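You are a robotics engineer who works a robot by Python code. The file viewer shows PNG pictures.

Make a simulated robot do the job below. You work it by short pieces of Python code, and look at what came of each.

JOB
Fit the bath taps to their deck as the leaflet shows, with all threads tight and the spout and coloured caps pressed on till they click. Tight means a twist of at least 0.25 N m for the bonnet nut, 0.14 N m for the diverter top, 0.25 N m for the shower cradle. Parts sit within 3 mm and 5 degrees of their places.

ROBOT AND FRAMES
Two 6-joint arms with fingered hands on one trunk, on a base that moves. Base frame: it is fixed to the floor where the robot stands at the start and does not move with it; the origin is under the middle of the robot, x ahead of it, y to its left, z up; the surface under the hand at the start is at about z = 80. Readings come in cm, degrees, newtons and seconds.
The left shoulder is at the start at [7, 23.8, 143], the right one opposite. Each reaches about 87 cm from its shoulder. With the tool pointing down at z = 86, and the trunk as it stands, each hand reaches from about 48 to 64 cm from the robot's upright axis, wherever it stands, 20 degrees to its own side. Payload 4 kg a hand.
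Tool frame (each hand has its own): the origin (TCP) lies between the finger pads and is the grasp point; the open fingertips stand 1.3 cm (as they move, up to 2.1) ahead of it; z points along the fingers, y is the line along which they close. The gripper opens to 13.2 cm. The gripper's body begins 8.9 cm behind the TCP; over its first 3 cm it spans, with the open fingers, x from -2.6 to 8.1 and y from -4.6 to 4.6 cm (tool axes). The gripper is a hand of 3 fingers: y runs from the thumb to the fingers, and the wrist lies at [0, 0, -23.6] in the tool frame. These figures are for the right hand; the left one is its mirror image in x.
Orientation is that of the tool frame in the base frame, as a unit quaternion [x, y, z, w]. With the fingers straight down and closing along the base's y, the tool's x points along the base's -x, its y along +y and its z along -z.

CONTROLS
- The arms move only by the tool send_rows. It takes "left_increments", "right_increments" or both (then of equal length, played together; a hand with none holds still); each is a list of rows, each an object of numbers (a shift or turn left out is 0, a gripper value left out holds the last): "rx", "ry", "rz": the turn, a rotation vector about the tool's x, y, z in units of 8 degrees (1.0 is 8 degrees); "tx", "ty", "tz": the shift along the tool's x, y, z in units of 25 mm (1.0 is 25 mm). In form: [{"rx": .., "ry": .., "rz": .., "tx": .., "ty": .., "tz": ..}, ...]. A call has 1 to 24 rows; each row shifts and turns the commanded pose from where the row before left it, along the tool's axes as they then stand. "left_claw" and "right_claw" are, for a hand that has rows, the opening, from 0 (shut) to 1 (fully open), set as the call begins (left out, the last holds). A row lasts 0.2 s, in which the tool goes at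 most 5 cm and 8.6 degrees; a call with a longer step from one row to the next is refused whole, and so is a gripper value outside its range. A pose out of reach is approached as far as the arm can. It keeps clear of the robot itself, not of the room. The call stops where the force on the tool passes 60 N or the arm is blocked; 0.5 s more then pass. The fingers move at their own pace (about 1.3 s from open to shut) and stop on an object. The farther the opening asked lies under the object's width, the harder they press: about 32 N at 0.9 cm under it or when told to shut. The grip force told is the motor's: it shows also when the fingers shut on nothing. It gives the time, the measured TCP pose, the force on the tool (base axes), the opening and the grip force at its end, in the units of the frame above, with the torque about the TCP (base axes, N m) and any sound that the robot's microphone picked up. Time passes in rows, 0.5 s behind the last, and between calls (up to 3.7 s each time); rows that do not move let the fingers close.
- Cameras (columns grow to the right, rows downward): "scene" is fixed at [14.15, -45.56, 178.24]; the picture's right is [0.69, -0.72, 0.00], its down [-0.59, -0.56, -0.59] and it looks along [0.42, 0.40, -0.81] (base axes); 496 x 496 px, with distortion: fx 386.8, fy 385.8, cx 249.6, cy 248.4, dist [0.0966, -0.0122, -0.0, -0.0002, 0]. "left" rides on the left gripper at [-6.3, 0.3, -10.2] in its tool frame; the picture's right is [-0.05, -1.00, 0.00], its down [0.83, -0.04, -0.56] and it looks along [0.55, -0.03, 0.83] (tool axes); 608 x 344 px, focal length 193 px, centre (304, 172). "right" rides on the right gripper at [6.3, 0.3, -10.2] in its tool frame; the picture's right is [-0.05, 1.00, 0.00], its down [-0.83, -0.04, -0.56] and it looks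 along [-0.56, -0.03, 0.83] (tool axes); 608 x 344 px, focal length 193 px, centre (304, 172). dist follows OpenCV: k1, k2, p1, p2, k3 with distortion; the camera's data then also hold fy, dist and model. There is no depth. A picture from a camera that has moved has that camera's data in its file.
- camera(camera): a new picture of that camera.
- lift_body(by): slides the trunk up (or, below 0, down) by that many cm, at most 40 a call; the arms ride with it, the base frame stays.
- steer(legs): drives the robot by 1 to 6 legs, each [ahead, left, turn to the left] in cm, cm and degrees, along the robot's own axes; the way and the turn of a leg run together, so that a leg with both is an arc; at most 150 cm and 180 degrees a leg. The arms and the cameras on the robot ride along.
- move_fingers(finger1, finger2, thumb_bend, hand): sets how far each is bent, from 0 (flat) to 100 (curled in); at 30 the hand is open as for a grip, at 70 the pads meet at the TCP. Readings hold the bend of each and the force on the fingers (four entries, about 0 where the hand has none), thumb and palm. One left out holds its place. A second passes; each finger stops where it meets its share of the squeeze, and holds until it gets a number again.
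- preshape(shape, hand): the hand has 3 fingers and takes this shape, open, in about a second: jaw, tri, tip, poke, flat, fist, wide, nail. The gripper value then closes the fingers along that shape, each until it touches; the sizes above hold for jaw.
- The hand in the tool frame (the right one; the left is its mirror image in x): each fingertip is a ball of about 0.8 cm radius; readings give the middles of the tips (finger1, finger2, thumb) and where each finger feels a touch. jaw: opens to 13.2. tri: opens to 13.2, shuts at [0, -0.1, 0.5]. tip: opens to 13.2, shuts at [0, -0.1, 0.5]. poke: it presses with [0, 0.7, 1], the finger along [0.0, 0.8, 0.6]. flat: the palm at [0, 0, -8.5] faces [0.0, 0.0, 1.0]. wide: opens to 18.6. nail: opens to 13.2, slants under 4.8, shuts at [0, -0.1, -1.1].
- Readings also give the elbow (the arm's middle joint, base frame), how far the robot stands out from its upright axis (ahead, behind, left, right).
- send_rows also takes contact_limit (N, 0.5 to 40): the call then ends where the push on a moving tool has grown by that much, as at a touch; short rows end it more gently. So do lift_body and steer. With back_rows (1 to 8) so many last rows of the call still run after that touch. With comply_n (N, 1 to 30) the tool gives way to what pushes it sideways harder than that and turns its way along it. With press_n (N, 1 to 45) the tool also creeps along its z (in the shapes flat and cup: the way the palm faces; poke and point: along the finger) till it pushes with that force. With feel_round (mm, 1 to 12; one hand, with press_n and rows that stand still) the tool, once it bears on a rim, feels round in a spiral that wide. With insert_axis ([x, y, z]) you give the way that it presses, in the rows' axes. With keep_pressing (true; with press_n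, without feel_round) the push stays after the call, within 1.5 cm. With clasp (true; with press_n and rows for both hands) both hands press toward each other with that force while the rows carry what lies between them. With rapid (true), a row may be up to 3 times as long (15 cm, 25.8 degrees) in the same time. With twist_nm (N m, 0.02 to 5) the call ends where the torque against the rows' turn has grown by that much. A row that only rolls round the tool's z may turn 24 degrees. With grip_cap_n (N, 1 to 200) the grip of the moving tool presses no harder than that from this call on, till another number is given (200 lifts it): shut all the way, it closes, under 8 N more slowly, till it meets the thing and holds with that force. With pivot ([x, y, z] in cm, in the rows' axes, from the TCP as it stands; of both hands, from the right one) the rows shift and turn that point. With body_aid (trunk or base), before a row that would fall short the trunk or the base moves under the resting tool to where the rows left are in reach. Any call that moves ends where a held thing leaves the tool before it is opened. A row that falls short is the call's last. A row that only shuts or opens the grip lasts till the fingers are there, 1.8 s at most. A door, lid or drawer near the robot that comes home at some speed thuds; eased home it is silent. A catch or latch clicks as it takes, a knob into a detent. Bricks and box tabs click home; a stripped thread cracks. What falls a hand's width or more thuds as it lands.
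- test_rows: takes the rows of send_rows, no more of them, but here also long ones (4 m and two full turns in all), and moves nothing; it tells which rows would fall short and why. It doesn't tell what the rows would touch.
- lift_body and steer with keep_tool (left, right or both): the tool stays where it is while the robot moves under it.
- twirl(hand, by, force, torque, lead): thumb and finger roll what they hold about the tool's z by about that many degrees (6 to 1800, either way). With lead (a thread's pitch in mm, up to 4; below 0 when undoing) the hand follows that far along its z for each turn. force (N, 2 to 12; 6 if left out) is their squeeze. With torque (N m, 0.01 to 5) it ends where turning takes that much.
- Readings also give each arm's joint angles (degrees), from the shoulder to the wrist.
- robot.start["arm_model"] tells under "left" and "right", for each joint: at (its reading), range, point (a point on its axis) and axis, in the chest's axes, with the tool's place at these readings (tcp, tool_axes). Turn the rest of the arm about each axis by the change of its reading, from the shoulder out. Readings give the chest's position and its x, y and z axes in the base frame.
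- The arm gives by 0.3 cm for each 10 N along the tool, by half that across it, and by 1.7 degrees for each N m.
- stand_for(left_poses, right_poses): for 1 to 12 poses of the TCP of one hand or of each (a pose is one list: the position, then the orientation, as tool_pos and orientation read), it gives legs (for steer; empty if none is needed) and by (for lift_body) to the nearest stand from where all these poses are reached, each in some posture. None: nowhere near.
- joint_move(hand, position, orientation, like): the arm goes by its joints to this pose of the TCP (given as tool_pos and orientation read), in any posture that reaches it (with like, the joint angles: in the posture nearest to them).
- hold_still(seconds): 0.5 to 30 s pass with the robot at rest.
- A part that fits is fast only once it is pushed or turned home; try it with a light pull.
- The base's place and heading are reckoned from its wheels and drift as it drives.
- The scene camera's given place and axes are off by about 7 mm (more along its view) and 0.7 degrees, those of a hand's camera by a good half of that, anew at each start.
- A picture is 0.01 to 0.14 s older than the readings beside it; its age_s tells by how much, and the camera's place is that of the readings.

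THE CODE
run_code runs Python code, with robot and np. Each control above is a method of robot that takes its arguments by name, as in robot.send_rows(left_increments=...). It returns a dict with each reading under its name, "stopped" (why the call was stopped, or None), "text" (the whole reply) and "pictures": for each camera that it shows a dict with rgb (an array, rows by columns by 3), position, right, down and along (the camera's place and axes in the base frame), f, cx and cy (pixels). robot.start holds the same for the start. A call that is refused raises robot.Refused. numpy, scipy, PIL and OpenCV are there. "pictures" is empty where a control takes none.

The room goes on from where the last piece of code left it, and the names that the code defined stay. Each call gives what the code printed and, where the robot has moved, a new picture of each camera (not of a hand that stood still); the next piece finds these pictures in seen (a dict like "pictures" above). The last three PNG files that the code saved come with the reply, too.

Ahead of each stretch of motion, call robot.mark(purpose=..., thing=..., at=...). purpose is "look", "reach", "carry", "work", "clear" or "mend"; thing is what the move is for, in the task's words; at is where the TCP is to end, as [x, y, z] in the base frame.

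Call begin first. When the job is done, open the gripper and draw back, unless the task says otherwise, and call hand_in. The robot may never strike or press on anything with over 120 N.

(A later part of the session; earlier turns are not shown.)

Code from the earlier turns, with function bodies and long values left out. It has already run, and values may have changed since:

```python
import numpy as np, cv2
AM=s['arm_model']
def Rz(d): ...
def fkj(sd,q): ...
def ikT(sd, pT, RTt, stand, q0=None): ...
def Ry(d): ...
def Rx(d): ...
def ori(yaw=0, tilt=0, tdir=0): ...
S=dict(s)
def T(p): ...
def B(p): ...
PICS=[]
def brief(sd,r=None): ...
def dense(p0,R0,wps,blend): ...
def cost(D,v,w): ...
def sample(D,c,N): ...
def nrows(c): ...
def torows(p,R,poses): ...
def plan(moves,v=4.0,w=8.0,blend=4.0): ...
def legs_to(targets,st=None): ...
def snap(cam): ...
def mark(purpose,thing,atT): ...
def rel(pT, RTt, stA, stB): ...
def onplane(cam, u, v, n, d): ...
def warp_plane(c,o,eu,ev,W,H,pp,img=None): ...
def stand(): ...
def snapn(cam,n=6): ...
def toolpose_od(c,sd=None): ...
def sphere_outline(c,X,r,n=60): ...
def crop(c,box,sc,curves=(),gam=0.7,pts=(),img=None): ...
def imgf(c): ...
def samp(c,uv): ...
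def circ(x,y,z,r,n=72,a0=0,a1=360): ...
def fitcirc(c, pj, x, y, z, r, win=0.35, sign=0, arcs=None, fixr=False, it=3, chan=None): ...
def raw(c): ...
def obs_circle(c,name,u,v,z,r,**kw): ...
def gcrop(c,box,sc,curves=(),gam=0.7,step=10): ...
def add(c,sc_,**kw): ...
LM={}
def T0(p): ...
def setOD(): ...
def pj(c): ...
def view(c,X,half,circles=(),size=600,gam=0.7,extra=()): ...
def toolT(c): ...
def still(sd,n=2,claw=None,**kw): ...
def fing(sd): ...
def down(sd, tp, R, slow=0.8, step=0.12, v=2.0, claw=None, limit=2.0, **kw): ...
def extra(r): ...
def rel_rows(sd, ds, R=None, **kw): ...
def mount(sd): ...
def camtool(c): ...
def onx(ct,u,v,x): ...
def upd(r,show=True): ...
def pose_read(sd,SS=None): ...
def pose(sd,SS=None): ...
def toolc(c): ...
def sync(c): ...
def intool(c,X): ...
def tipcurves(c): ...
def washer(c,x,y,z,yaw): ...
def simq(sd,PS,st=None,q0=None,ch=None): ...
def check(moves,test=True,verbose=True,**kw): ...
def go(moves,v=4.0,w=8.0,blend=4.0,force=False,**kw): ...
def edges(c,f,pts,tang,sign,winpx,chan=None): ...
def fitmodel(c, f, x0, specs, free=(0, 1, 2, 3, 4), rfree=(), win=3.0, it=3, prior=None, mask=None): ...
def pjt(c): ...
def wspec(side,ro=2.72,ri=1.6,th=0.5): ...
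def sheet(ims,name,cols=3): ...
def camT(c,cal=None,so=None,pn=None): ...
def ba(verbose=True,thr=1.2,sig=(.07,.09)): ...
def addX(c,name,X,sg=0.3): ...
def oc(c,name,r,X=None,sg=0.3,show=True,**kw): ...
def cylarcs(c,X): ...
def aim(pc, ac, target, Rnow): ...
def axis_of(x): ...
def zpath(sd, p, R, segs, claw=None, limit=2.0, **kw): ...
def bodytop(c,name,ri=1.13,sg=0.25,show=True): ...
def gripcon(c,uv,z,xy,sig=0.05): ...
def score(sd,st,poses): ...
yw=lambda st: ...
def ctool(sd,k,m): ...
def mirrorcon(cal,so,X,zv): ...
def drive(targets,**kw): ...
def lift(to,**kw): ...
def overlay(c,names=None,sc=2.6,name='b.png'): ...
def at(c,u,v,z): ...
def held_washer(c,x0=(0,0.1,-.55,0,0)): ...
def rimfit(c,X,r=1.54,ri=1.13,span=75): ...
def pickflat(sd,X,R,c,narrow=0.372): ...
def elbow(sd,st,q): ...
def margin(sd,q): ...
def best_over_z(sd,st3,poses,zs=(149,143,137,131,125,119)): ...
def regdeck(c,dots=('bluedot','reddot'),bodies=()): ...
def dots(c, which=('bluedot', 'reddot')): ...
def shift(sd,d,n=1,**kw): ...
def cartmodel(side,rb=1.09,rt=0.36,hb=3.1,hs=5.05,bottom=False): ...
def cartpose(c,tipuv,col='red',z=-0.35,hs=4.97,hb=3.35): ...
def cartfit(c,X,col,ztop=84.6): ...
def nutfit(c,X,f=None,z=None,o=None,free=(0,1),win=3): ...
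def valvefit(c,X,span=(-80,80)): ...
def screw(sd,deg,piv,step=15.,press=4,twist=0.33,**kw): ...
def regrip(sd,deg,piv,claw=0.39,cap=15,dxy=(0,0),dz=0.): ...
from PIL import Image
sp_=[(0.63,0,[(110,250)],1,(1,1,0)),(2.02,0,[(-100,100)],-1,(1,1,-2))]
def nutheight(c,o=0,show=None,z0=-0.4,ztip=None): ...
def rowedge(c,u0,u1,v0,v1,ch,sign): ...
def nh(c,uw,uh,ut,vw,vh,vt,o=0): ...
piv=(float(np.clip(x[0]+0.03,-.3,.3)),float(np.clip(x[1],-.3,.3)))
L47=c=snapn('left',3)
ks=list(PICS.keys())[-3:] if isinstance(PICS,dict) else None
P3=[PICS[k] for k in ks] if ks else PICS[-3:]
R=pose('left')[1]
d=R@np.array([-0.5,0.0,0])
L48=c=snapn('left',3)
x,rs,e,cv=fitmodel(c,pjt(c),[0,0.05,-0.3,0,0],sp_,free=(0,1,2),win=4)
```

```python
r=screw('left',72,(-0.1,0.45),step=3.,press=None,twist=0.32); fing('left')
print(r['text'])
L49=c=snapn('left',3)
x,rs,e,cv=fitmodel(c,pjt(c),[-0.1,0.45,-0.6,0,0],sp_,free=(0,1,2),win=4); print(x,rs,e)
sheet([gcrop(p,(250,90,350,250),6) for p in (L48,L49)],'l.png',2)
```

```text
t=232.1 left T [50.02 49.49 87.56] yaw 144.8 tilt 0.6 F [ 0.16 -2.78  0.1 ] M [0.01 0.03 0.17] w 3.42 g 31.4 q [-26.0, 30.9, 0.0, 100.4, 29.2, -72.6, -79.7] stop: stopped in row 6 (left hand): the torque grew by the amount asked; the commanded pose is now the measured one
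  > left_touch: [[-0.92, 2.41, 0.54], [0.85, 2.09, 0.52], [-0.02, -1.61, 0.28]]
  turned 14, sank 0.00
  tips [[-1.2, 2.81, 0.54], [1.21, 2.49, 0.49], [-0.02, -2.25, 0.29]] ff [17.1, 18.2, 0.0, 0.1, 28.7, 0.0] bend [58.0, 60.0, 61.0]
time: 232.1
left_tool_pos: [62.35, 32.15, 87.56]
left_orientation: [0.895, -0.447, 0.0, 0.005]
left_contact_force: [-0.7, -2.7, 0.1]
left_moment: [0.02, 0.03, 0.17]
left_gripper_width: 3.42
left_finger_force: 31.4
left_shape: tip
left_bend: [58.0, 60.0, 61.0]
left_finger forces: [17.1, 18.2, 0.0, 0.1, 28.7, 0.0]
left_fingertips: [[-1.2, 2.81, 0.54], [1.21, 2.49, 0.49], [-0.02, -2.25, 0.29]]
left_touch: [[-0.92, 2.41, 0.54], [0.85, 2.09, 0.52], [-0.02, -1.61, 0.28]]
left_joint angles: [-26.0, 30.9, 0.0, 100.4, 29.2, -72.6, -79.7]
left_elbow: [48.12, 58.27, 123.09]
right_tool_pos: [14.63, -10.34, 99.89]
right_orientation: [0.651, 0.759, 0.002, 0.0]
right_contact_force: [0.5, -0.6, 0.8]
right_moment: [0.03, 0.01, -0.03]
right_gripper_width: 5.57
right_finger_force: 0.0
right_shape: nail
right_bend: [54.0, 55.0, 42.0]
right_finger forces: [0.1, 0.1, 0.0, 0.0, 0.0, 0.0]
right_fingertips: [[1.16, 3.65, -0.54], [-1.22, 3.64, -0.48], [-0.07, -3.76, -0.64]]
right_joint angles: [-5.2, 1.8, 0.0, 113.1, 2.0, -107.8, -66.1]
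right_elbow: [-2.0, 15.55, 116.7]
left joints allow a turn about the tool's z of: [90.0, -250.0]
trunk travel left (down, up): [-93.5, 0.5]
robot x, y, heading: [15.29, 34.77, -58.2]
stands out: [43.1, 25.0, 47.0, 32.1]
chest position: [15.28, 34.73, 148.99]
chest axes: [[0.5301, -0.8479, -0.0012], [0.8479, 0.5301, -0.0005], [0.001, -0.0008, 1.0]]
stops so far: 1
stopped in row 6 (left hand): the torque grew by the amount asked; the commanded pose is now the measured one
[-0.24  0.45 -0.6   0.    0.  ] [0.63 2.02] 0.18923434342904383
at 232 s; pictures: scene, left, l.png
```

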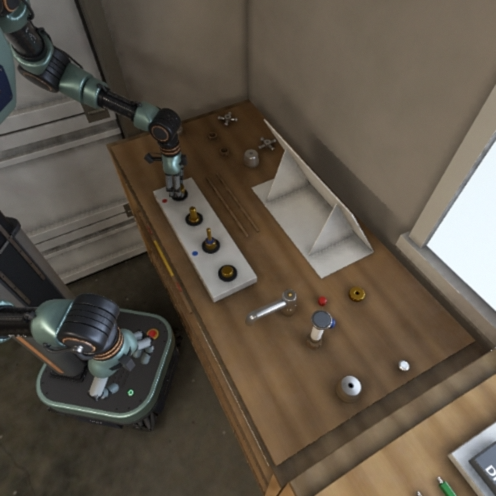

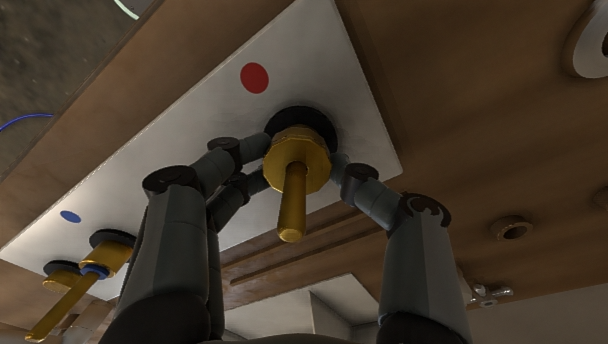

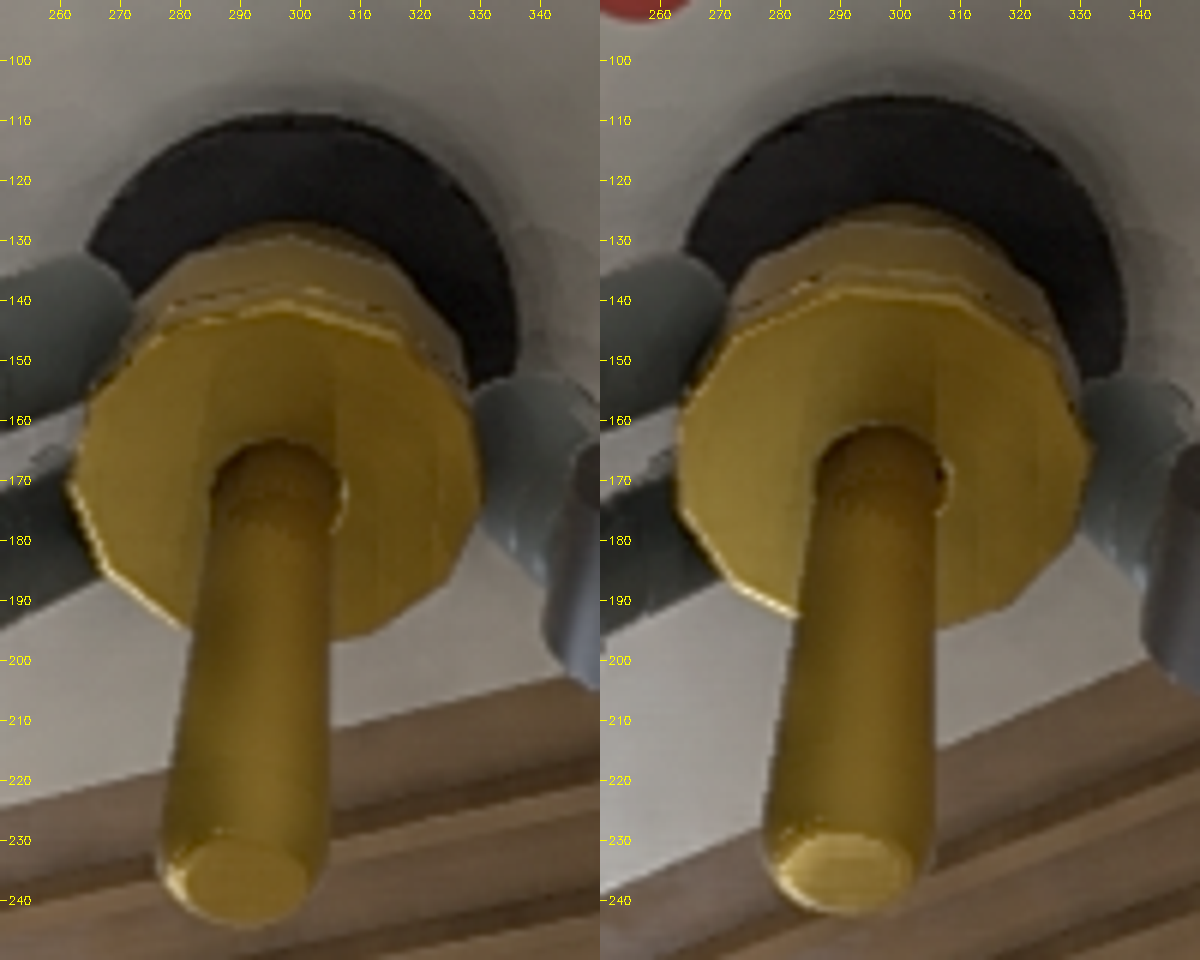

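```python
r=upd(robot.send_rows(left_increments=[dict(rz=1/8)]*4+[dict(rz=0.)]*2,pivot=[-0.2,0.45,0],twist_nm=0.27)); brief('left',r); extra(r); fing('left')
print([robot.camera(camera='left').get('left_moment') for i in range(4)])
L50=c=snapn('left',3)
sheet([gcrop(p,(250,90,350,250),6) for p in (L49,L50)],'l.png',2)
```

```text
t=234.2 left T [50.02 49.47 87.58] yaw 141.0 tilt 0.7 F [ 2.9  -0.54  0.6 ] M [-0.03  0.01  0.4 ] w 3.36 g 32.3 q [-25.9, 30.8, 0.0, 100.4, 29.2, -72.8, -83.3] stop: None
  > left_touch: [[-0.89, 2.24, 0.56], [0.86, 2.01, 0.48], [0.0, -1.67, 0.35]]
  tips [[-1.2, 2.81, 0.54], [1.21, 2.49, 0.49], [-0.02, -2.25, 0.29]] ff [16.5, 18.2, 0.0, 0.0, 31.3, 0.0] bend [58.0, 60.0, 61.0]
[None, None, None, None]
at 234 s; pictures: scene, left, l.png
```

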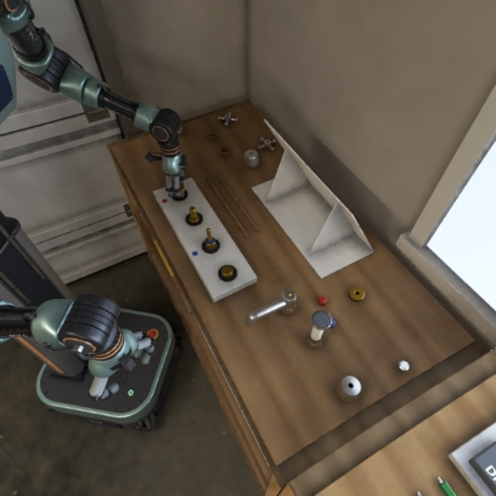

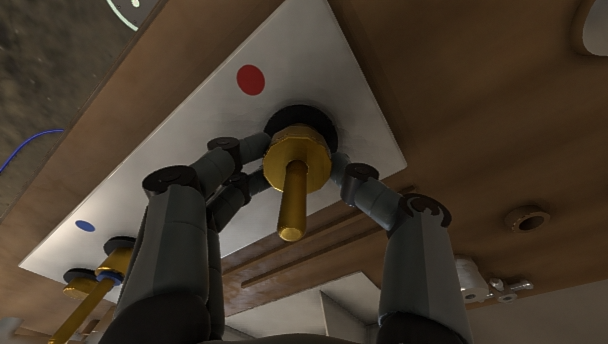

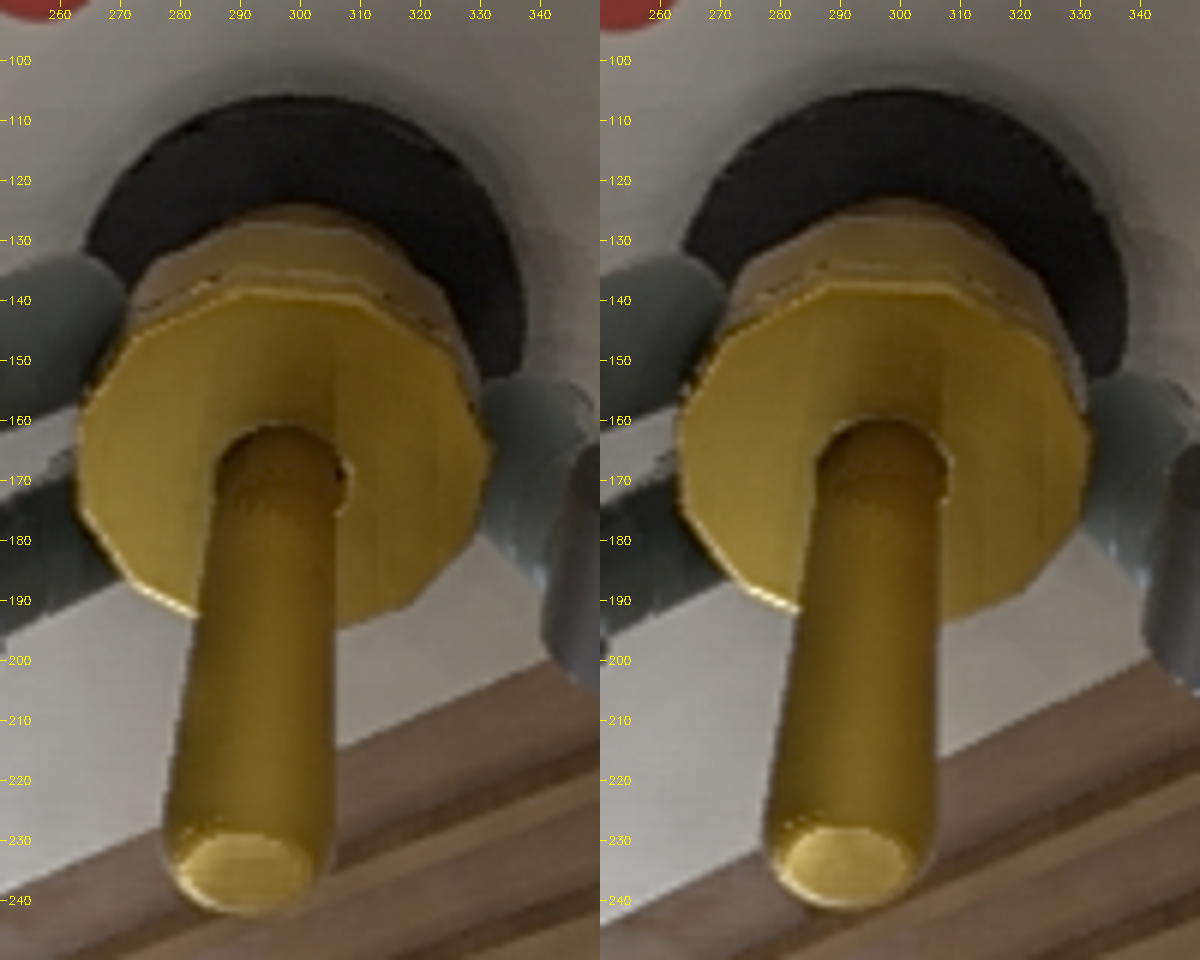

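```python
print([ (j['range']) for j in robot.start['arm_model']['right']['joints']] if 'joints' in robot.start['arm_model']['right'] else robot.start['arm_model']['right'].keys())
def mg(sd,st,p,R=None):
    q,e=ikT(sd,p,ori(st[2]) if R is None else R,st); return (-e-20 if e>0.05 else margin(sd,q)),q
for l0,h in [(18,38),(14,42),(22,34),(26,30),(10,46),(18,42)]:
    print('stand',l0,h)
    for nm,ps in [('nutR',[(78.7,-8,82.85)]),('cold',[(49.4,25.4,95),(49.4,25.4,88)]),('coldS',[(49.4,25.4,98),(49.4,25.4,88)]),('shR',[(60.3,-27.4,84.5),(60.3,-27.4,90)]),('div',[(75.35,-29.6,83.5)])]:
        print('  ',nm,[(cz,round(min(mg('right',(4.3,l0,h,cz),p)[0] for p in ps))) for cz in (149,143,137,131,125,119)])
```

```text
dict_keys(['at', 'range', 'point', 'axis', 'slides', 'tcp', 'tool_axes'])
stand 18 38
   nutR [(149, -26), (143, -23), (137, 6), (131, 27), (125, 24), (119, 18)]
   cold [(149, 5), (143, 5), (137, -23), (131, -30), (125, -39), (119, -46)]
   coldS [(149, 5), (143, 0), (137, -26), (131, -34), (125, -41), (119, -47)]
   shR [(149, 13), (143, -25), (137, -27), (131, -28), (125, -30), (119, -31)]
   div [(149, -30), (143, -28), (137, -25), (131, -22), (125, 5), (119, 0)]
stand 14 42
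   nutR [(149, -26), (143, -22), (137, 18), (131, 27), (125, 19), (119, 11)]
   cold [(149, 5), (143, 4), (137, -23), (131, -30), (125, -38), (119, -43)]
   coldS [(149, 5), (143, 1), (137, -26), (131, -34), (125, -41), (119, -47)]
   shR [(149, 15), (143, -28), (137, -29), (131, -30), (125, -31), (119, -32)]
   div [(149, -29), (143, -27), (137, -24), (131, 6), (125, -1), (119, -22)]
stand 22 34
   nutR [(149, -28), (143, -25), (137, -21), (131, 18), (125, 25), (119, 18)]
   cold [(149, 6), (143, 6), (137, -23), (131, -31), (125, -40), (119, -46)]
   coldS [(149, 6), (143, 0), (137, -27), (131, -35), (125, -41), (119, -46)]
   shR [(149, -21), (143, 5), (137, -23), (131, -26), (125, -28), (119, -29)]
   div [(149, -33), (143, -29), (137, -28), (131, -25), (125, -23), (119, -20)]
stand 26 30
   nutR [(149, -29), (143, -26), (137, -23), (131, -4), (125, 20), (119, 18)]
   cold [(149, 8), (143, 5), (137, -23), (131, -31), (125, -41), (119, -45)]
   coldS [(149, 8), (143, -20), (137, -27), (131, -36), (125, -44), (119, -46)]
   shR [(149, -24), (143, 8), (137, -21), (131, -24), (125, -26), (119, -27)]
   div [(149, -33), (143, -32), (137, -28), (131, -27), (125, -25), (119, -24)]
stand 10 46
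   nutR [(149, -24), (143, -20), (137, 25), (131, 24), (125, 15), (119, 3)]
   cold [(149, 5), (143, 5), (137, -23), (131, -29), (125, -38), (119, -43)]
   coldS [(149, 5), (143, 1), (137, -26), (131, -33), (125, -41), (119, -45)]
   shR [(149, 12), (143, -26), (137, -28), (131, -31), (125, -35), (119, -35)]
   div [(149, -28), (143, -25), (137, -20), (131, 7), (125, -22), (119, -23)]
stand 18 42
   nutR [(149, -26), (143, -23), (137, 12), (131, 24), (125, 15), (119, 5)]
   cold [(149, 11), (143, 5), (137, -23), (131, -31), (125, -40), (119, -43)]
   coldS [(149, 11), (143, -20), (137, -27), (131, -36), (125, -42), (119, -44)]
   shR [(149, 12), (143, -33), (137, -33), (131, -29), (125, -29), (119, -30)]
   div [(149, -30), (143, -29), (137, -26), (131, -22), (125, 5), (119, -20)]
at 234 s; pictures: none, as the robot has not moved
```

```python
print(AM['right']['range'])
for st in [(4.3,18,38,149),(4.3,18,38,147),(4.3,17,39,149),(4.3,20,36,147),(4.3,20,36,149)]:
    print(st)
    for p in [(60.3,-27.4,84),(60.3,-27.4,87),(60.3,-27.4,90),(60.3,-27.4,94),(52,-25,90),(50,-10,99),(49.4,25.4,98),(49.4,25.4,87.5)]:
        m,q=mg('right',st,p); print('   ',p,round(m),q.round(0))
st=(4.3,18,38,134)
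for p in [(78.7,-8,82.85),(78.7,-8,86),(70,8,90),(62,12,90)]:
    m,q=mg('right',st,p); print('   ',p,round(m),q.round(0))
```

```text
[[-66.0, 170.0], [-23.0, 147.0], [0.0, 0.0], [2.0, 144.0], [-164.0, 164.0], [-115.0, 115.0], [-172.0, 172.0]]
(4.3, 18, 38, 149)
    (60.3, -27.4, 84) 10 [ -10.   50.    0.   30.   78.  -50. -149.]
    (60.3, -27.4, 87) 24 [ -23.   56.    0.   45.   83.  -50. -139.]
    (60.3, -27.4, 90) 18 [ -34.   62.    0.   55.   90.  -48. -134.]
    (60.3, -27.4, 94) 5 [ -52.   75.    0.   65.  108.  -39. -131.]
    (52, -25, 90) 4 [ -62.   72.    0.   78.   96.  -26. -117.]
    (50, -10, 99) -27 [-65.  93.   0. 113.  66. -35. -57.]
    (49.4, 25.4, 98) 5 [  -3.   -4.    0.  106.   -4. -104.  -91.]
    (49.4, 25.4, 87.5) 6 [ -2.  -3.   0.  87.  -3. -85. -90.]
(4.3, 18, 38, 147)
    (60.3, -27.4, 84) 21 [ -19.   54.    0.   41.   81.  -50. -142.]
    (60.3, -27.4, 87) 20 [ -30.   60.    0.   52.   87.  -49. -135.]
    (60.3, -27.4, 90) 12 [ -41.   68.    0.   60.   97.  -44. -131.]
    (60.3, -27.4, 94) -25 [ -66.   89.    0.   67.  138.  -30. -143.]
    (52, -25, 90) -35 [ -66.   89.    0.   80.  137.  -16. -140.]
    (50, -10, 99) -29 [-64.  96.   0. 116.  68. -37. -55.]
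    (49.4, 25.4, 98) 5 [  -2.   -4.    0.  109.   -4. -107.  -91.]
    (49.4, 25.4, 87.5) 6 [ -3.  -3.   0.  91.  -3. -88. -90.]
(4.3, 17, 39, 149)
    (60.3, -27.4, 84) 15 [ -14.   50.    0.   35.   79.  -50. -147.]
    (60.3, -27.4, 87) 24 [ -26.   56.    0.   48.   84.  -49. -138.]
    (60.3, -27.4, 90) 17 [ -37.   63.    0.   57.   91.  -46. -132.]
    (60.3, -27.4, 94) 3 [ -56.   77.    0.   67.  111.  -36. -131.]
    (52, -25, 90) 2 [ -64.   73.    0.   79.   95.  -25. -115.]
    (50, -10, 99) -28 [-66.  94.   0. 114.  65. -33. -55.]
    (49.4, 25.4, 98) 5 [  -2.   -4.    0.  106.   -4. -104.  -91.]
    (49.4, 25.4, 87.5) 6 [ -2.  -3.   0.  86.  -3. -85. -90.]
(4.3, 20, 36, 147)
    (60.3, -27.4, 84) 14 [ -12.   52.    0.   34.   78.  -53. -146.]
    (60.3, -27.4, 87) 22 [ -23.   58.    0.   47.   84.  -52. -138.]
    (60.3, -27.4, 90) 15 [ -34.   65.    0.   56.   92.  -49. -133.]
    (60.3, -27.4, 94) -1 [ -57.   81.    0.   65.  117.  -37. -134.]
    (52, -25, 90) -33 [ -66.   88.    0.   78.  134.  -17. -137.]
    (50, -10, 99) -29 [-64.  97.   0. 114.  71. -36. -58.]
    (49.4, 25.4, 98) 5 [  -3.   -4.    0.  110.   -4. -108.  -91.]
    (49.4, 25.4, 87.5) 6 [ -4.  -3.   0.  92.  -3. -89. -90.]
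(4.3, 20, 36, 149)
    (60.3, -27.4, 84) -9 [   6.   48.    0.   11.   73.  -51. -161.]
    (60.3, -27.4, 87) 19 [ -16.   54.    0.   39.   80.  -53. -143.]
    (60.3, -27.4, 90) 20 [ -27.   60.    0.   50.   87.  -51. -136.]
    (60.3, -27.4, 94) 8 [ -43.   72.    0.   61.  101.  -45. -131.]
    (52, -25, 90) 8 [ -58.   70.    0.   75.   95.  -30. -120.]
    (50, -10, 99) -28 [-66.  96.   0. 112.  70. -31. -59.]
    (49.4, 25.4, 98) 5 [  -3.   -4.    0.  107.   -4. -104.  -91.]
    (49.4, 25.4, 87.5) 7 [ -3.  -2.   0.  88.  -2. -85. -90.]
    (78.7, -8, 82.85) 19 [  25.   47.    0.   39.   43.  -78. -125.]
    (78.7, -8, 86) 28 [  21.   50.    0.   48.   46.  -82. -121.]
    (70, 8, 90) 17 [ 10.  43.   0.  88.  42. -98. -92.]
    (62, 12, 90) 12 [   1.   38.    0.  105.   39. -103.  -81.]
at 234 s; pictures: none, as the robot has not moved
```

```python
path=[(60.3,-27.4,89),(55,-24,90),(50,-20,91),(45,-14,92),(42,-6,94),(42,4,97),(45,15,98),(49.4,25.4,98)]
for l0,h in [(22,32),(23,31),(24,30),(25,29),(26,28),(24,32),(20,34)]:
    print((l0,h),'nut',[(cz,round(mg('right',(4.3,l0,h,cz),(78.7,-8,82.85))[0])) for cz in (134,131,128,125)],'pick',[(cz,round(mg('right',(4.3,l0,h,cz),(60.3,-27.4,84.3))[0])) for cz in (147,145,143,141)],'path',[round(mg('right',(4.3,l0,h,149),p)[0]) for p in path],'cold',round(mg('right',(4.3,l0,h,149),(49.4,25.4,87.5))[0]))
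```

```text
(22, 32) nut [(134, -1), (131, 15), (128, 23), (125, 24)] pick [(147, 4), (145, 17), (143, 22), (141, 18)] path [20, 16, 6, -29, 3, 18, 14, 3] cold 5
(23, 31) nut [(134, -20), (131, 11), (128, 20), (125, 25)] pick [(147, -20), (145, 12), (143, 22), (141, 19)] path [16, 17, 7, -28, 2, 19, 14, 3] cold 5
(24, 30) nut [(134, -21), (131, 6), (128, 17), (125, 24)] pick [(147, -21), (145, 6), (143, 18), (141, 20)] path [11, 18, 8, -27, 1, 19, 15, 4] cold 5
(25, 29) nut [(134, -22), (131, -1), (128, 13), (125, 21)] pick [(147, -22), (145, -5), (143, 13), (141, 21)] path [4, 19, 9, -26, 0, 20, 15, 4] cold 6
(26, 28) nut [(134, -22), (131, -20), (128, 9), (125, 18)] pick [(147, -23), (145, -21), (143, 7), (141, 17)] path [-20, 20, 11, -21, -2, 20, 15, 4] cold 6
(24, 32) nut [(134, -20), (131, 10), (128, 20), (125, 25)] pick [(147, -21), (145, 6), (143, 18), (141, 19)] path [11, 17, 5, -31, -27, 18, 16, 7] cold 7
(20, 34) nut [(134, 10), (131, 21), (128, 28), (125, 24)] pick [(147, 15), (145, 24), (143, 20), (141, 15)] path [23, 14, 3, -30, 4, 17, 14, 3] cold 4
at 234 s; pictures: none, as the robot has not moved
```

```python
mark('clear','bonnet nut',[51,49,99])
p,R=pose('left')
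r=upd(robot.send_rows(left_increments=[dict(rz=-0.3),dict(tx=0.)],left_claw=0.45,grip_cap_n=200)); brief('left',r); extra(r)
mv={'left':[(np.array([49.7,49.5,95.5]),ori(135)),(np.array([51,49,99.]),ori(120))]}
check(mv)
r=go(mv,v=3.5,blend=2)
L51=snapn('left',2)
```

```text
t=235.7 left T [50.12 49.61 87.48] yaw 142.7 tilt 0.6 F [-0.6   0.23  0.4 ] M [-0.02 -0.03  0.02] w 5.85 g 0.1 q [-25.9, 30.8, 0.0, 100.3, 29.3, -72.8, -81.9] stop: None
left 5 rows, ik 0.02 dq 8 end [-30.  51.   0. 120.  43. -80. -87.] min [-31.  31.   0. 100.  29. -80. -87.] max [-26.  51.   0. 120.  43. -73. -79.] elbow l 71.0 76.0 z 124.0
t=238.0 left T [50.93 48.9  98.94] yaw 120.2 tilt 0.5 F [-1.23  0.23  0.6 ] M [-0.01  0.01  0.  ] w 5.85 g 0.0 q [-31.0, 51.7, 0.0, 120.2, 42.6, -79.8, -86.0] stop: None
at 238 s; pictures: scene, left
```

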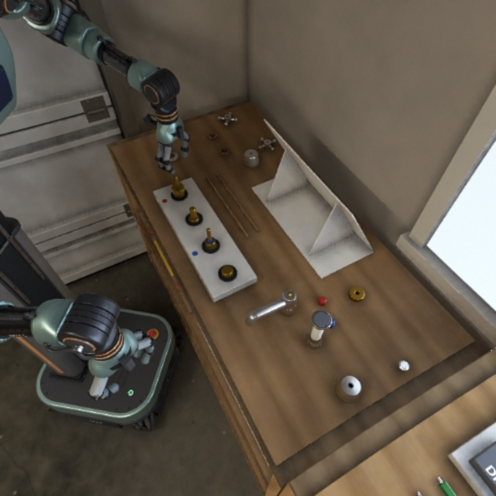

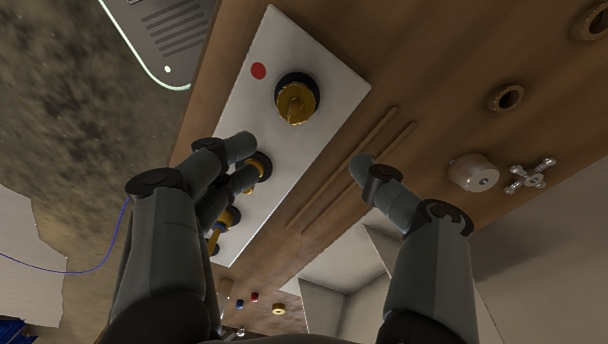

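```python
def sweep(tg,n=9):
    st=stand(); leg=legs_to([tg])[0]; pts={'Lel':T(S['left_elbow']),'Rel':T(S['right_elbow']),'L':pose('left')[0],'R':pose('right')[0]}
    loc={k:Rz(-st[2])@(np.array(v)-[st[0],st[1],0]) for k,v in pts.items()}
    p=np.array([st[0],st[1],0.]); h=st[2]; out={k:[] for k in loc}; out['base']=[]
    for i in range(80):
        p=p+Rz(h+leg[2]/160)@np.array([leg[0],leg[1],0])/80; h+=leg[2]/80
        for k in loc: out[k].append(p+Rz(h)@loc[k])
        out['base'].append(p.copy())
    for k in out:
        a=np.array(out[k]); print(k,'loc',loc.get(k,np.zeros(3)).round(0),'f',a[:,0].min().round(1),a[:,0].max().round(1),'l',a[:,1].min().round(1),a[:,1].max().round(1),'end',a[-1].round(1))
A=(4.3,20,35)
sweep(A)
```

```text
Lel loc [ -1.  49. 130.] f -24.2 34.4 l 59.4 79.1 end [-24.2  59.4 130.4]
Rel loc [  7. -25. 117.] f -5.9 24.4 l 2.3 13.6 end [ 24.4   3.7 116.7]
L loc [28. 39. 99.] f 5.3 50.6 l 49.5 69.3 end [ 5.3 67.9 98.9]
R loc [ 38. -24. 100.] f 18.2 49.4 l -5.5 21.7 end [49.4 21.7 99.9]
base loc [0. 0. 0.] f 1.4 4.3 l 20.0 37.4 end [ 4.3 20.   0. ]
at 238 s; pictures: none, as the robot has not moved
```

```python
mark('reach','bonnet nut',[78.7,-8,85.5])
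r=drive([A])
r=upd(robot.preshape(shape='tip',hand='right')); brief('right',r)
R23=c=snapn('right',3); C8=snapn('scene',2)
overlay(c)
```

```text
stand [  3.66  19.54  35.38 149.04] stop: None
t=242.4 right T [49.27 21.93 99.96] yaw 12.1 tilt 0.1 F [-0.38 -0.12  0.2 ] M [-0.01  0.02 -0.01] w 13.14 g 0.1 q [-5.1, 1.8, 0.0, 113.0, 2.0, -107.8, -66.1] stop: None
at 242 s; pictures: scene, right, left, b.png
```

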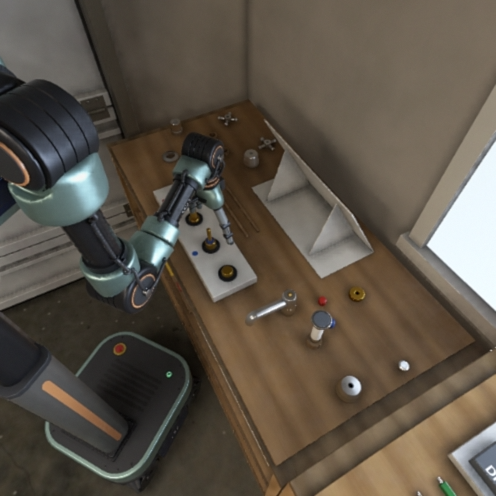

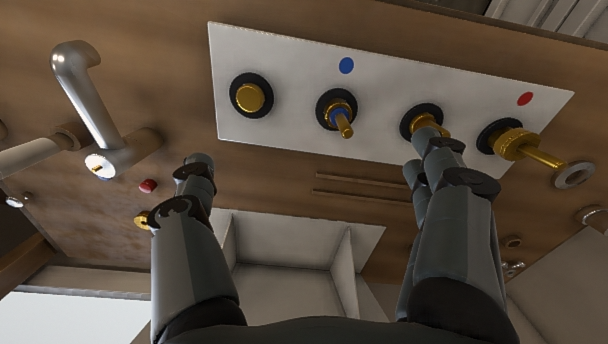

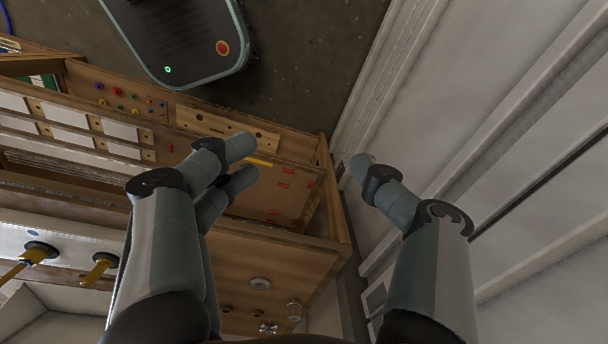

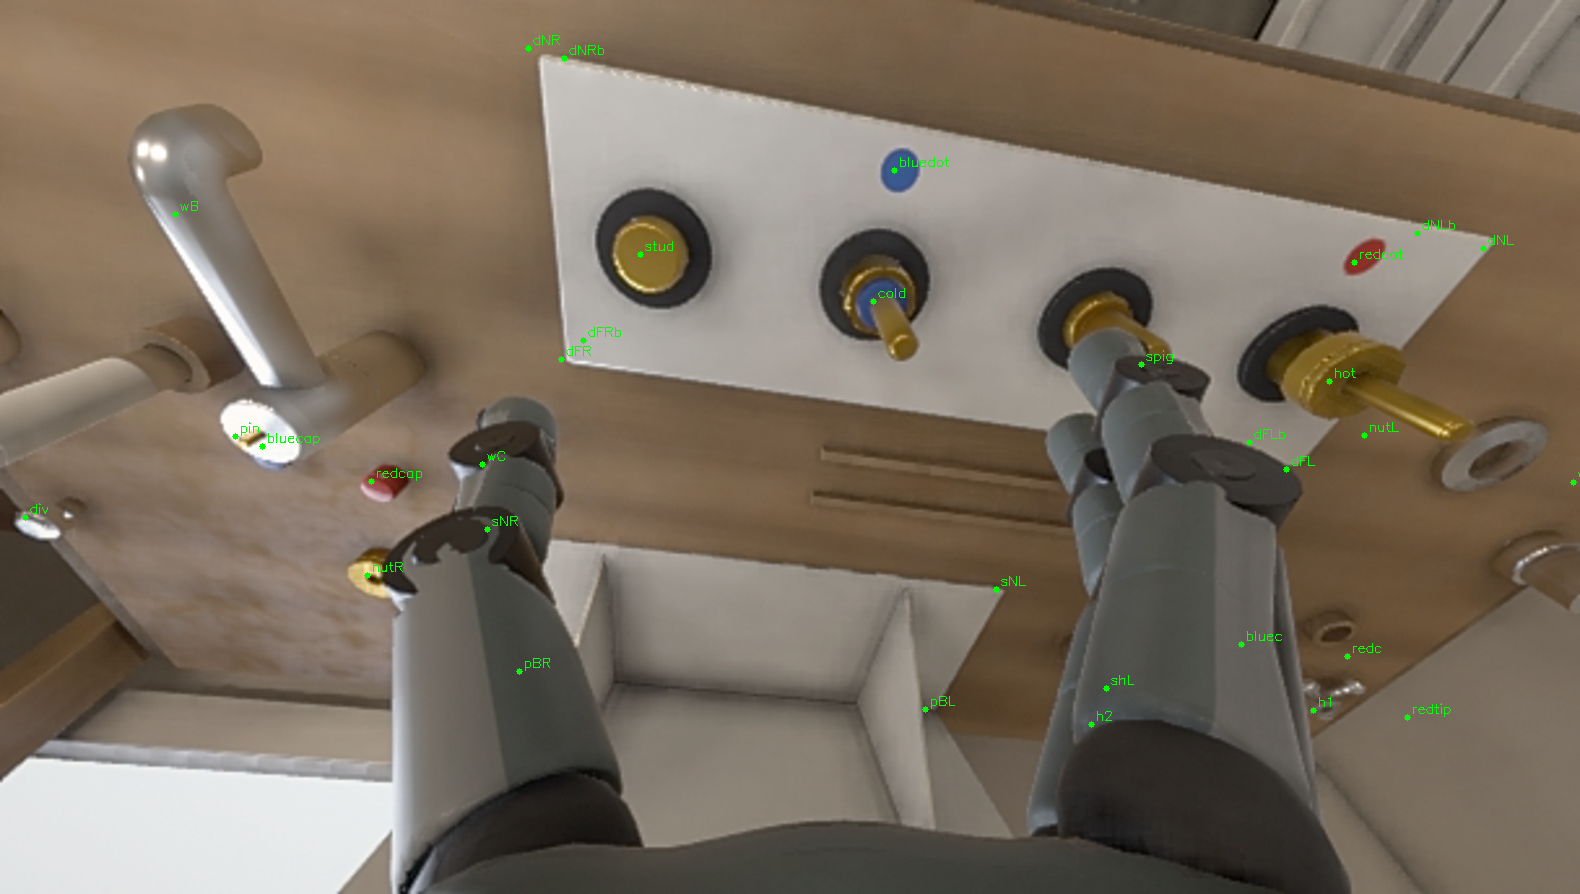

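```python
ims=[]; dots(R23); ba(); print(stand()); brief('right')
sheet(ims,'b.png',2)
```

```text
90 bluedot [44.14 25.77 84.31] d [0.01 0.02] r 0.88 e 0.006
90 reddot [44.05 49.78 84.31] d [0.04 0.  ] r 0.87 e 0.010
rms px 0.42 it 8
left [ 0.13 -0.09 -0.11  0.32 -0.26 -0.21] +- [0.06 0.05 0.07 0.1  0.08 0.07]
right [-0.43 -0.04 -0.49  0.13  0.   -0.14] +- [0.06 0.05 0.07 0.09 0.08 0.08]
scene [-0.29 -0.1  -1.04 -0.44 -0.07  0.02] +- [0.29 0.3  0.17 0.14 0.14 0.11]
stand 4 [ 0.09 -0.19  0.61]
stand 5 [ 0.27 -0.03  0.02]
{'body': (87.29, 0.06), 'cap': (82.42, 0.16), 'deck': (84.32, 0.06), 'div': (83.48, 0.13), 'h': (83.25, 0.23), 'nut': (82.8, 0.06), 'pTL': (107.59, 0.17), 'pin': (91.19, 0.1), 'redtip': (89.54, 0.15), 'sh': (85.43, 0.09), 'spig': (89.75, 0.07), 'stud': (86.22, 0.08), 'table': (81.21, 0.05)}
  out 3 dFLb [ 1.7  -0.39]
  out 3 pBR [-1.49  0.44]
  out 2 stud [-0.36  1.5 ]
  out 7 dFLb [-0.68 -1.07]
  out 7 hot [1.66 0.58]
  out 1 dNR [1.4  0.97]
  out 1 shL [ 1.31 -0.5 ]
  out 4 dNRb [-0.14 -1.4 ]
  out 4 tNR [1.03 1.89]
  out 31 stud [0.69 1.08]
  out 58 spig [1.65 0.69]
  out 58 hot [0.23 1.21]
(np.float64(3.6073839577725058), np.float64(19.71452329205244), np.float64(34.66896005798315), 148.9)
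t=242.4 right T [49.26 21.58 99.96] yaw 11.5 tilt 0.1 F [-0.38 -0.12  0.2 ] M [-0.01  0.02 -0.01] w 13.14 g 0.1 q [-5.1, 1.8, 0.0, 113.0, 2.0, -107.8, -66.1] stop: None
at 242 s; pictures: b.png
```

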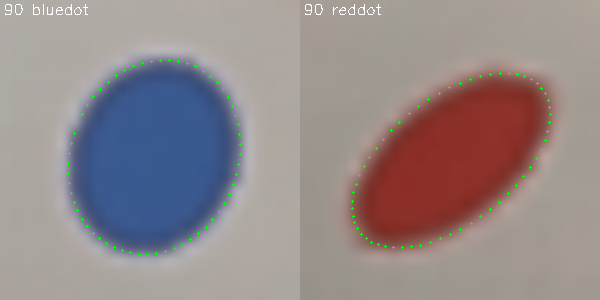

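```python
print(LM['nutR'])
N=LM['nutR']; Rn=ori(68)
print(mg('right',(*stand()[:3],131),(N[0],N[1],82.85),Rn))
mv={'right':[(np.array([62,-2,103.]),ori(45)),(np.array([N[0],N[1],103.4]),Rn)]}
check(mv)
```

```text
[78.64 -8.02 82.8 ]
(np.float64(17.822890787702747), array([  31.77,   45.27,    0.  ,   37.82,   37.6 ,  -81.49, -157.9 ]))
right 13 rows, ik 0.02 dq 14 end [  29.   48.    0.   45.   40.  -86. -155.] min [ -18.    2.    0.   45.    2. -108. -155.] max [ 29.  65.   0. 113.  64. -77. -66.] elbow l -20.0 1.0 z 117.0
at 242 s; pictures: scene
```

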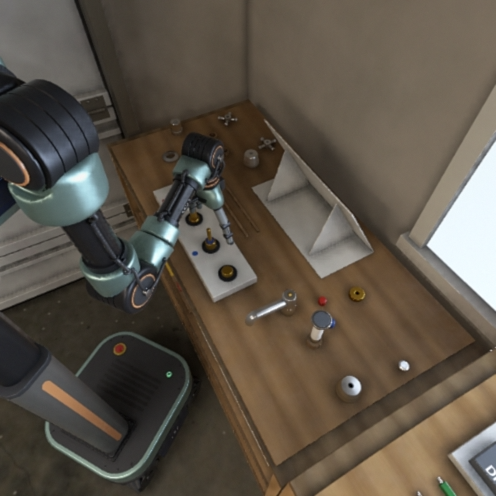

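```python
r=go(mv,claw=0.45)
R24=snapn('right',2)
print(T(S['right_elbow']))
r=lift(131.2); brief('right')
R25=c=snapn('right',3)
x,rs,e,cv=nutfit(c,N); print(x,rs,e,intool(c,x[:3]))
Image.fromarray(view(c,N,60,extra=cv,size=800)).save('b.png')
```

```text
t=246.3 right T [ 78.52  -7.64 103.37] yaw 67.9 tilt 0.1 F [ 0.5  -0.26 -0.3 ] M [-0.01  0.04  0.06] w 5.83 g 0.1 q [27.1, 48.3, 0.0, 47.6, 41.8, -86.4, -153.4] stop: None
[ 47.23  -7.99 131.48]
chest 131.15 stop: None
t=248.9 right T [78.6  -7.87 85.62] yaw 67.8 tilt 0.1 F [ 0.49 -0.58 -0.2 ] M [-0.    0.01  0.  ] w 5.83 g 0.0 q [27.3, 48.2, 0.0, 47.3, 41.7, -86.3, -153.5] stop: None
[78.52 -8.04 82.8   0.    0.  ] [0.61 2.02] 0.1269831679679588 [0.2  0.01 2.85]
at 249 s; pictures: scene, right, left, b.png
```

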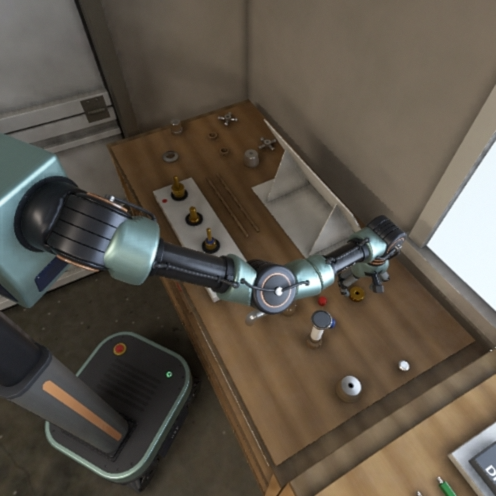

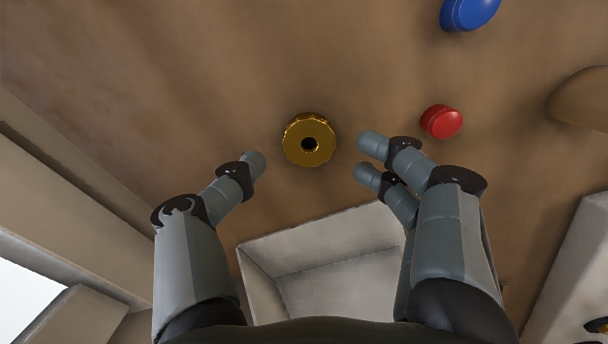

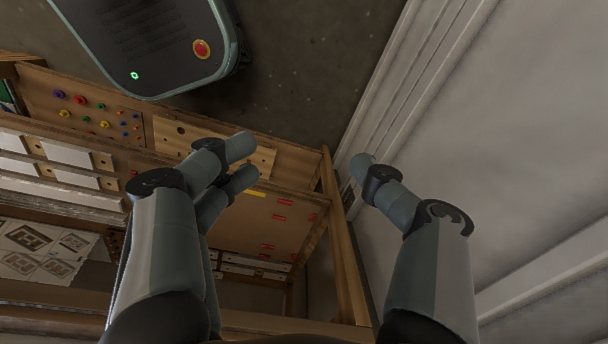

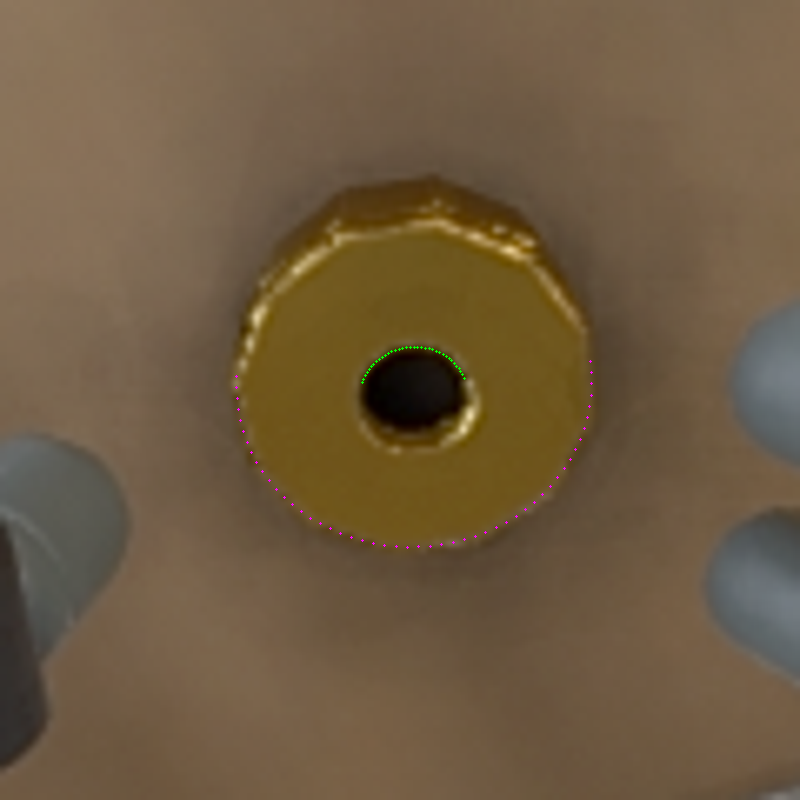

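```python
sync(c); Rn=ori(68); X=x[:3].copy()
tp=np.r_[X[:2],82.9]-0.12*Rn[:,1]
mark('reach','bonnet nut',tp)
r=go({'right':[(tp,Rn)]},v=1.2,contact_limit=3)
r=still('right',4,claw=0,grip_cap_n=15); fing('right')
R26=c=snapn('right',3)
spR=[(0.63,0,[(290,430)],1,(1,1,0)),(2.02,0,[(80,280)],-1,(1,1,-2))]
x,rs,e,cv=fitmodel(c,pjt(c),[0,0.12,0.1,0,0],spR,free=(0,1,2),win=4); print(x,rs,e)
Image.fromarray(gcrop(c,(240,100,370,230),6,cv)).save('b.png')
```

```text
t=250.7 right T [78.58 -8.09 82.88] yaw 68.1 tilt 0.3 F [-0.02  0.41  0.  ] M [ 0.02  0.01 -0.02] w 5.83 g 0.1 q [29.9, 45.8, 0.0, 39.9, 39.0, -81.8, -157.4] stop: None
t=253.0 right T [78.61 -8.06 82.86] yaw 68.1 tilt 0.2 F [-0.11 -0.66 -0.1 ] M [-0.01 -0.01  0.  ] w 3.37 g 13.6 q [29.9, 45.8, 0.0, 39.9, 39.0, -81.8, -157.3] stop: None
  > right_touch: [[0.8, 2.1, 0.5], [-0.92, 2.14, 0.49], [0.03, -1.74, 0.4]]
  tips [[1.22, 2.63, 0.53], [-1.16, 2.62, 0.43], [0.02, -2.42, 0.38]] ff [5.7, 6.0, 0.0, 0.0, 11.7, 0.0] bend [59.0, 59.0, 61.0]
[-0.06  0.29  0.07  0.    0.  ] [0.63 2.02] 0.13482221418688706
at 253 s; pictures: scene, right, b.png
```

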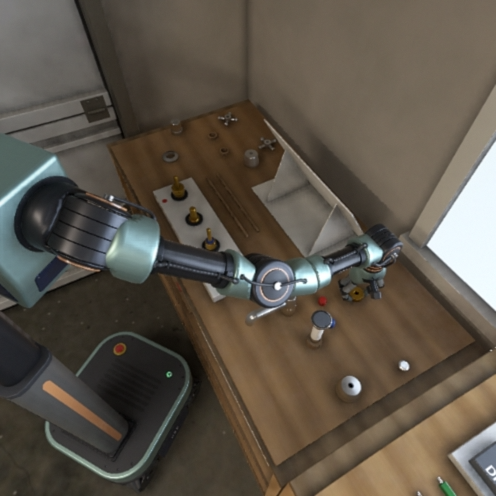

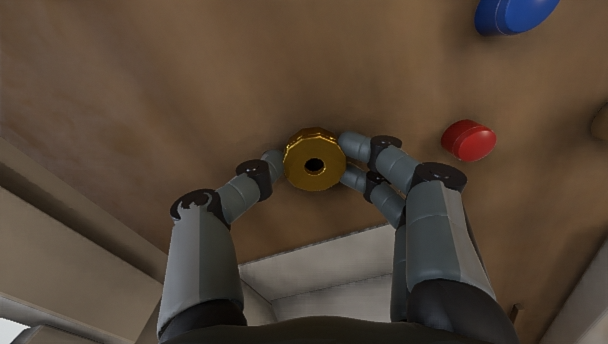

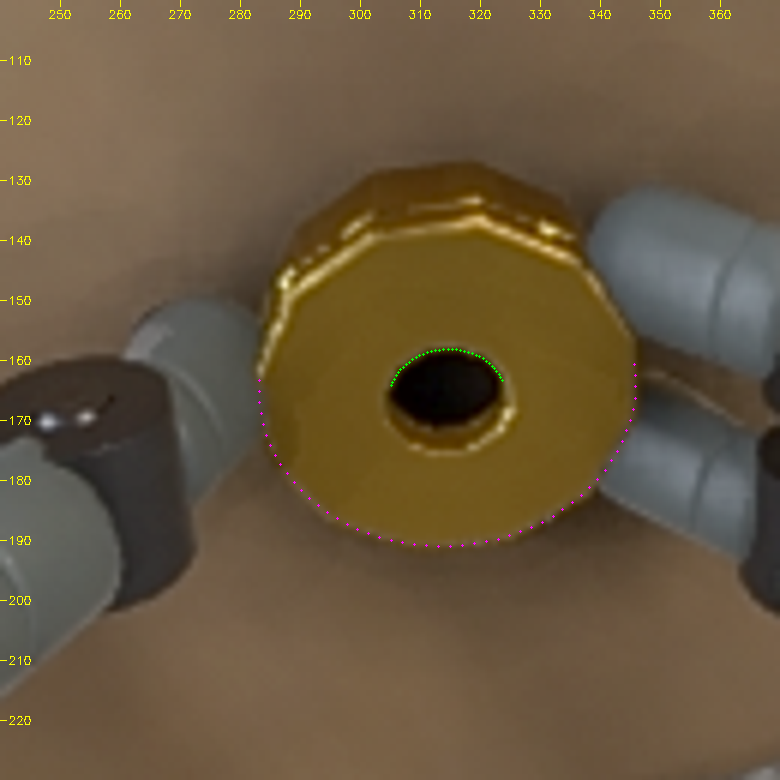

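```python
pcR=x[:3].copy(); COLD=np.array([LM['cold'][0],LM['cold'][1],0]); print(COLD)
Rc=ori(108); tp=COLD+[0,0,94.75]-Rc@np.array([pcR[0],pcR[1],0])
mark('carry','bonnet nut',tp-[0,0,6])
r=lift(149); brief('right')
mv={'right':[(np.array([62,0,100.5]),ori(75)),(tp+[0.5,-2,2.2],Rc),(tp,Rc)]}
check(mv,blend=2)
r=go(mv,blend=2)
R27=c=snapn('right',3)
x,rs,e,cv=fitmodel(c,pjt(c),[*pcR,0,0],spR,free=(0,1,2),win=4); print(x,rs,e)
V,cv2_=valvefit(c,COLD)
Image.fromarray(gcrop(c,(240,60,380,230),6,cv+cv2_)).save('b.png')
```

```text
[49.37 25.43  0.  ]
chest 148.87 stop: None
  > right_touch: [[0.78, 2.1, 0.53], [-0.89, 2.12, 0.45], [0.0, -1.81, 0.46]]
t=255.8 right T [ 78.65  -7.98 100.54] yaw 68.1 tilt 0.2 F [ 0.08  0.76 -1.9 ] M [-0.02  0.02  0.01] w 3.32 g 15.3 q [29.5, 45.9, 0.0, 40.6, 39.2, -82.1, -157.0] stop: None
right 14 rows, ik 0.01 dq 15 end [  -2.   -4.    0.  100.   -4.  -98. -164.] min [ -13.   -4.    0.   41.   -4. -103. -164.] max [  30.   56.    0.  107.   55.  -81. -125.] elbow l -18.0 8.0 z 117.0
t=259.8 right T [49.62 25.24 94.69] yaw 108.1 tilt 0.3 F [-0.41 -0.02 -1.6 ] M [-0.01  0.02 -0.07] w 3.28 g 16.1 q [-2.3, -4.3, 0.0, 100.5, -4.5, -97.8, -164.3] stop: None
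  > right_touch: [[0.8, 2.11, 0.51], [-0.88, 2.1, 0.54], [-0.05, -1.84, 0.41]]
[-0.12  0.3   0.23  0.    0.  ] [0.63 2.02] 0.3351696352725905
valve [49.68 25.56 84.3 ] 0.26 [-0.24  0.07 10.43]
at 260 s; pictures: scene, right, left, b.png
```

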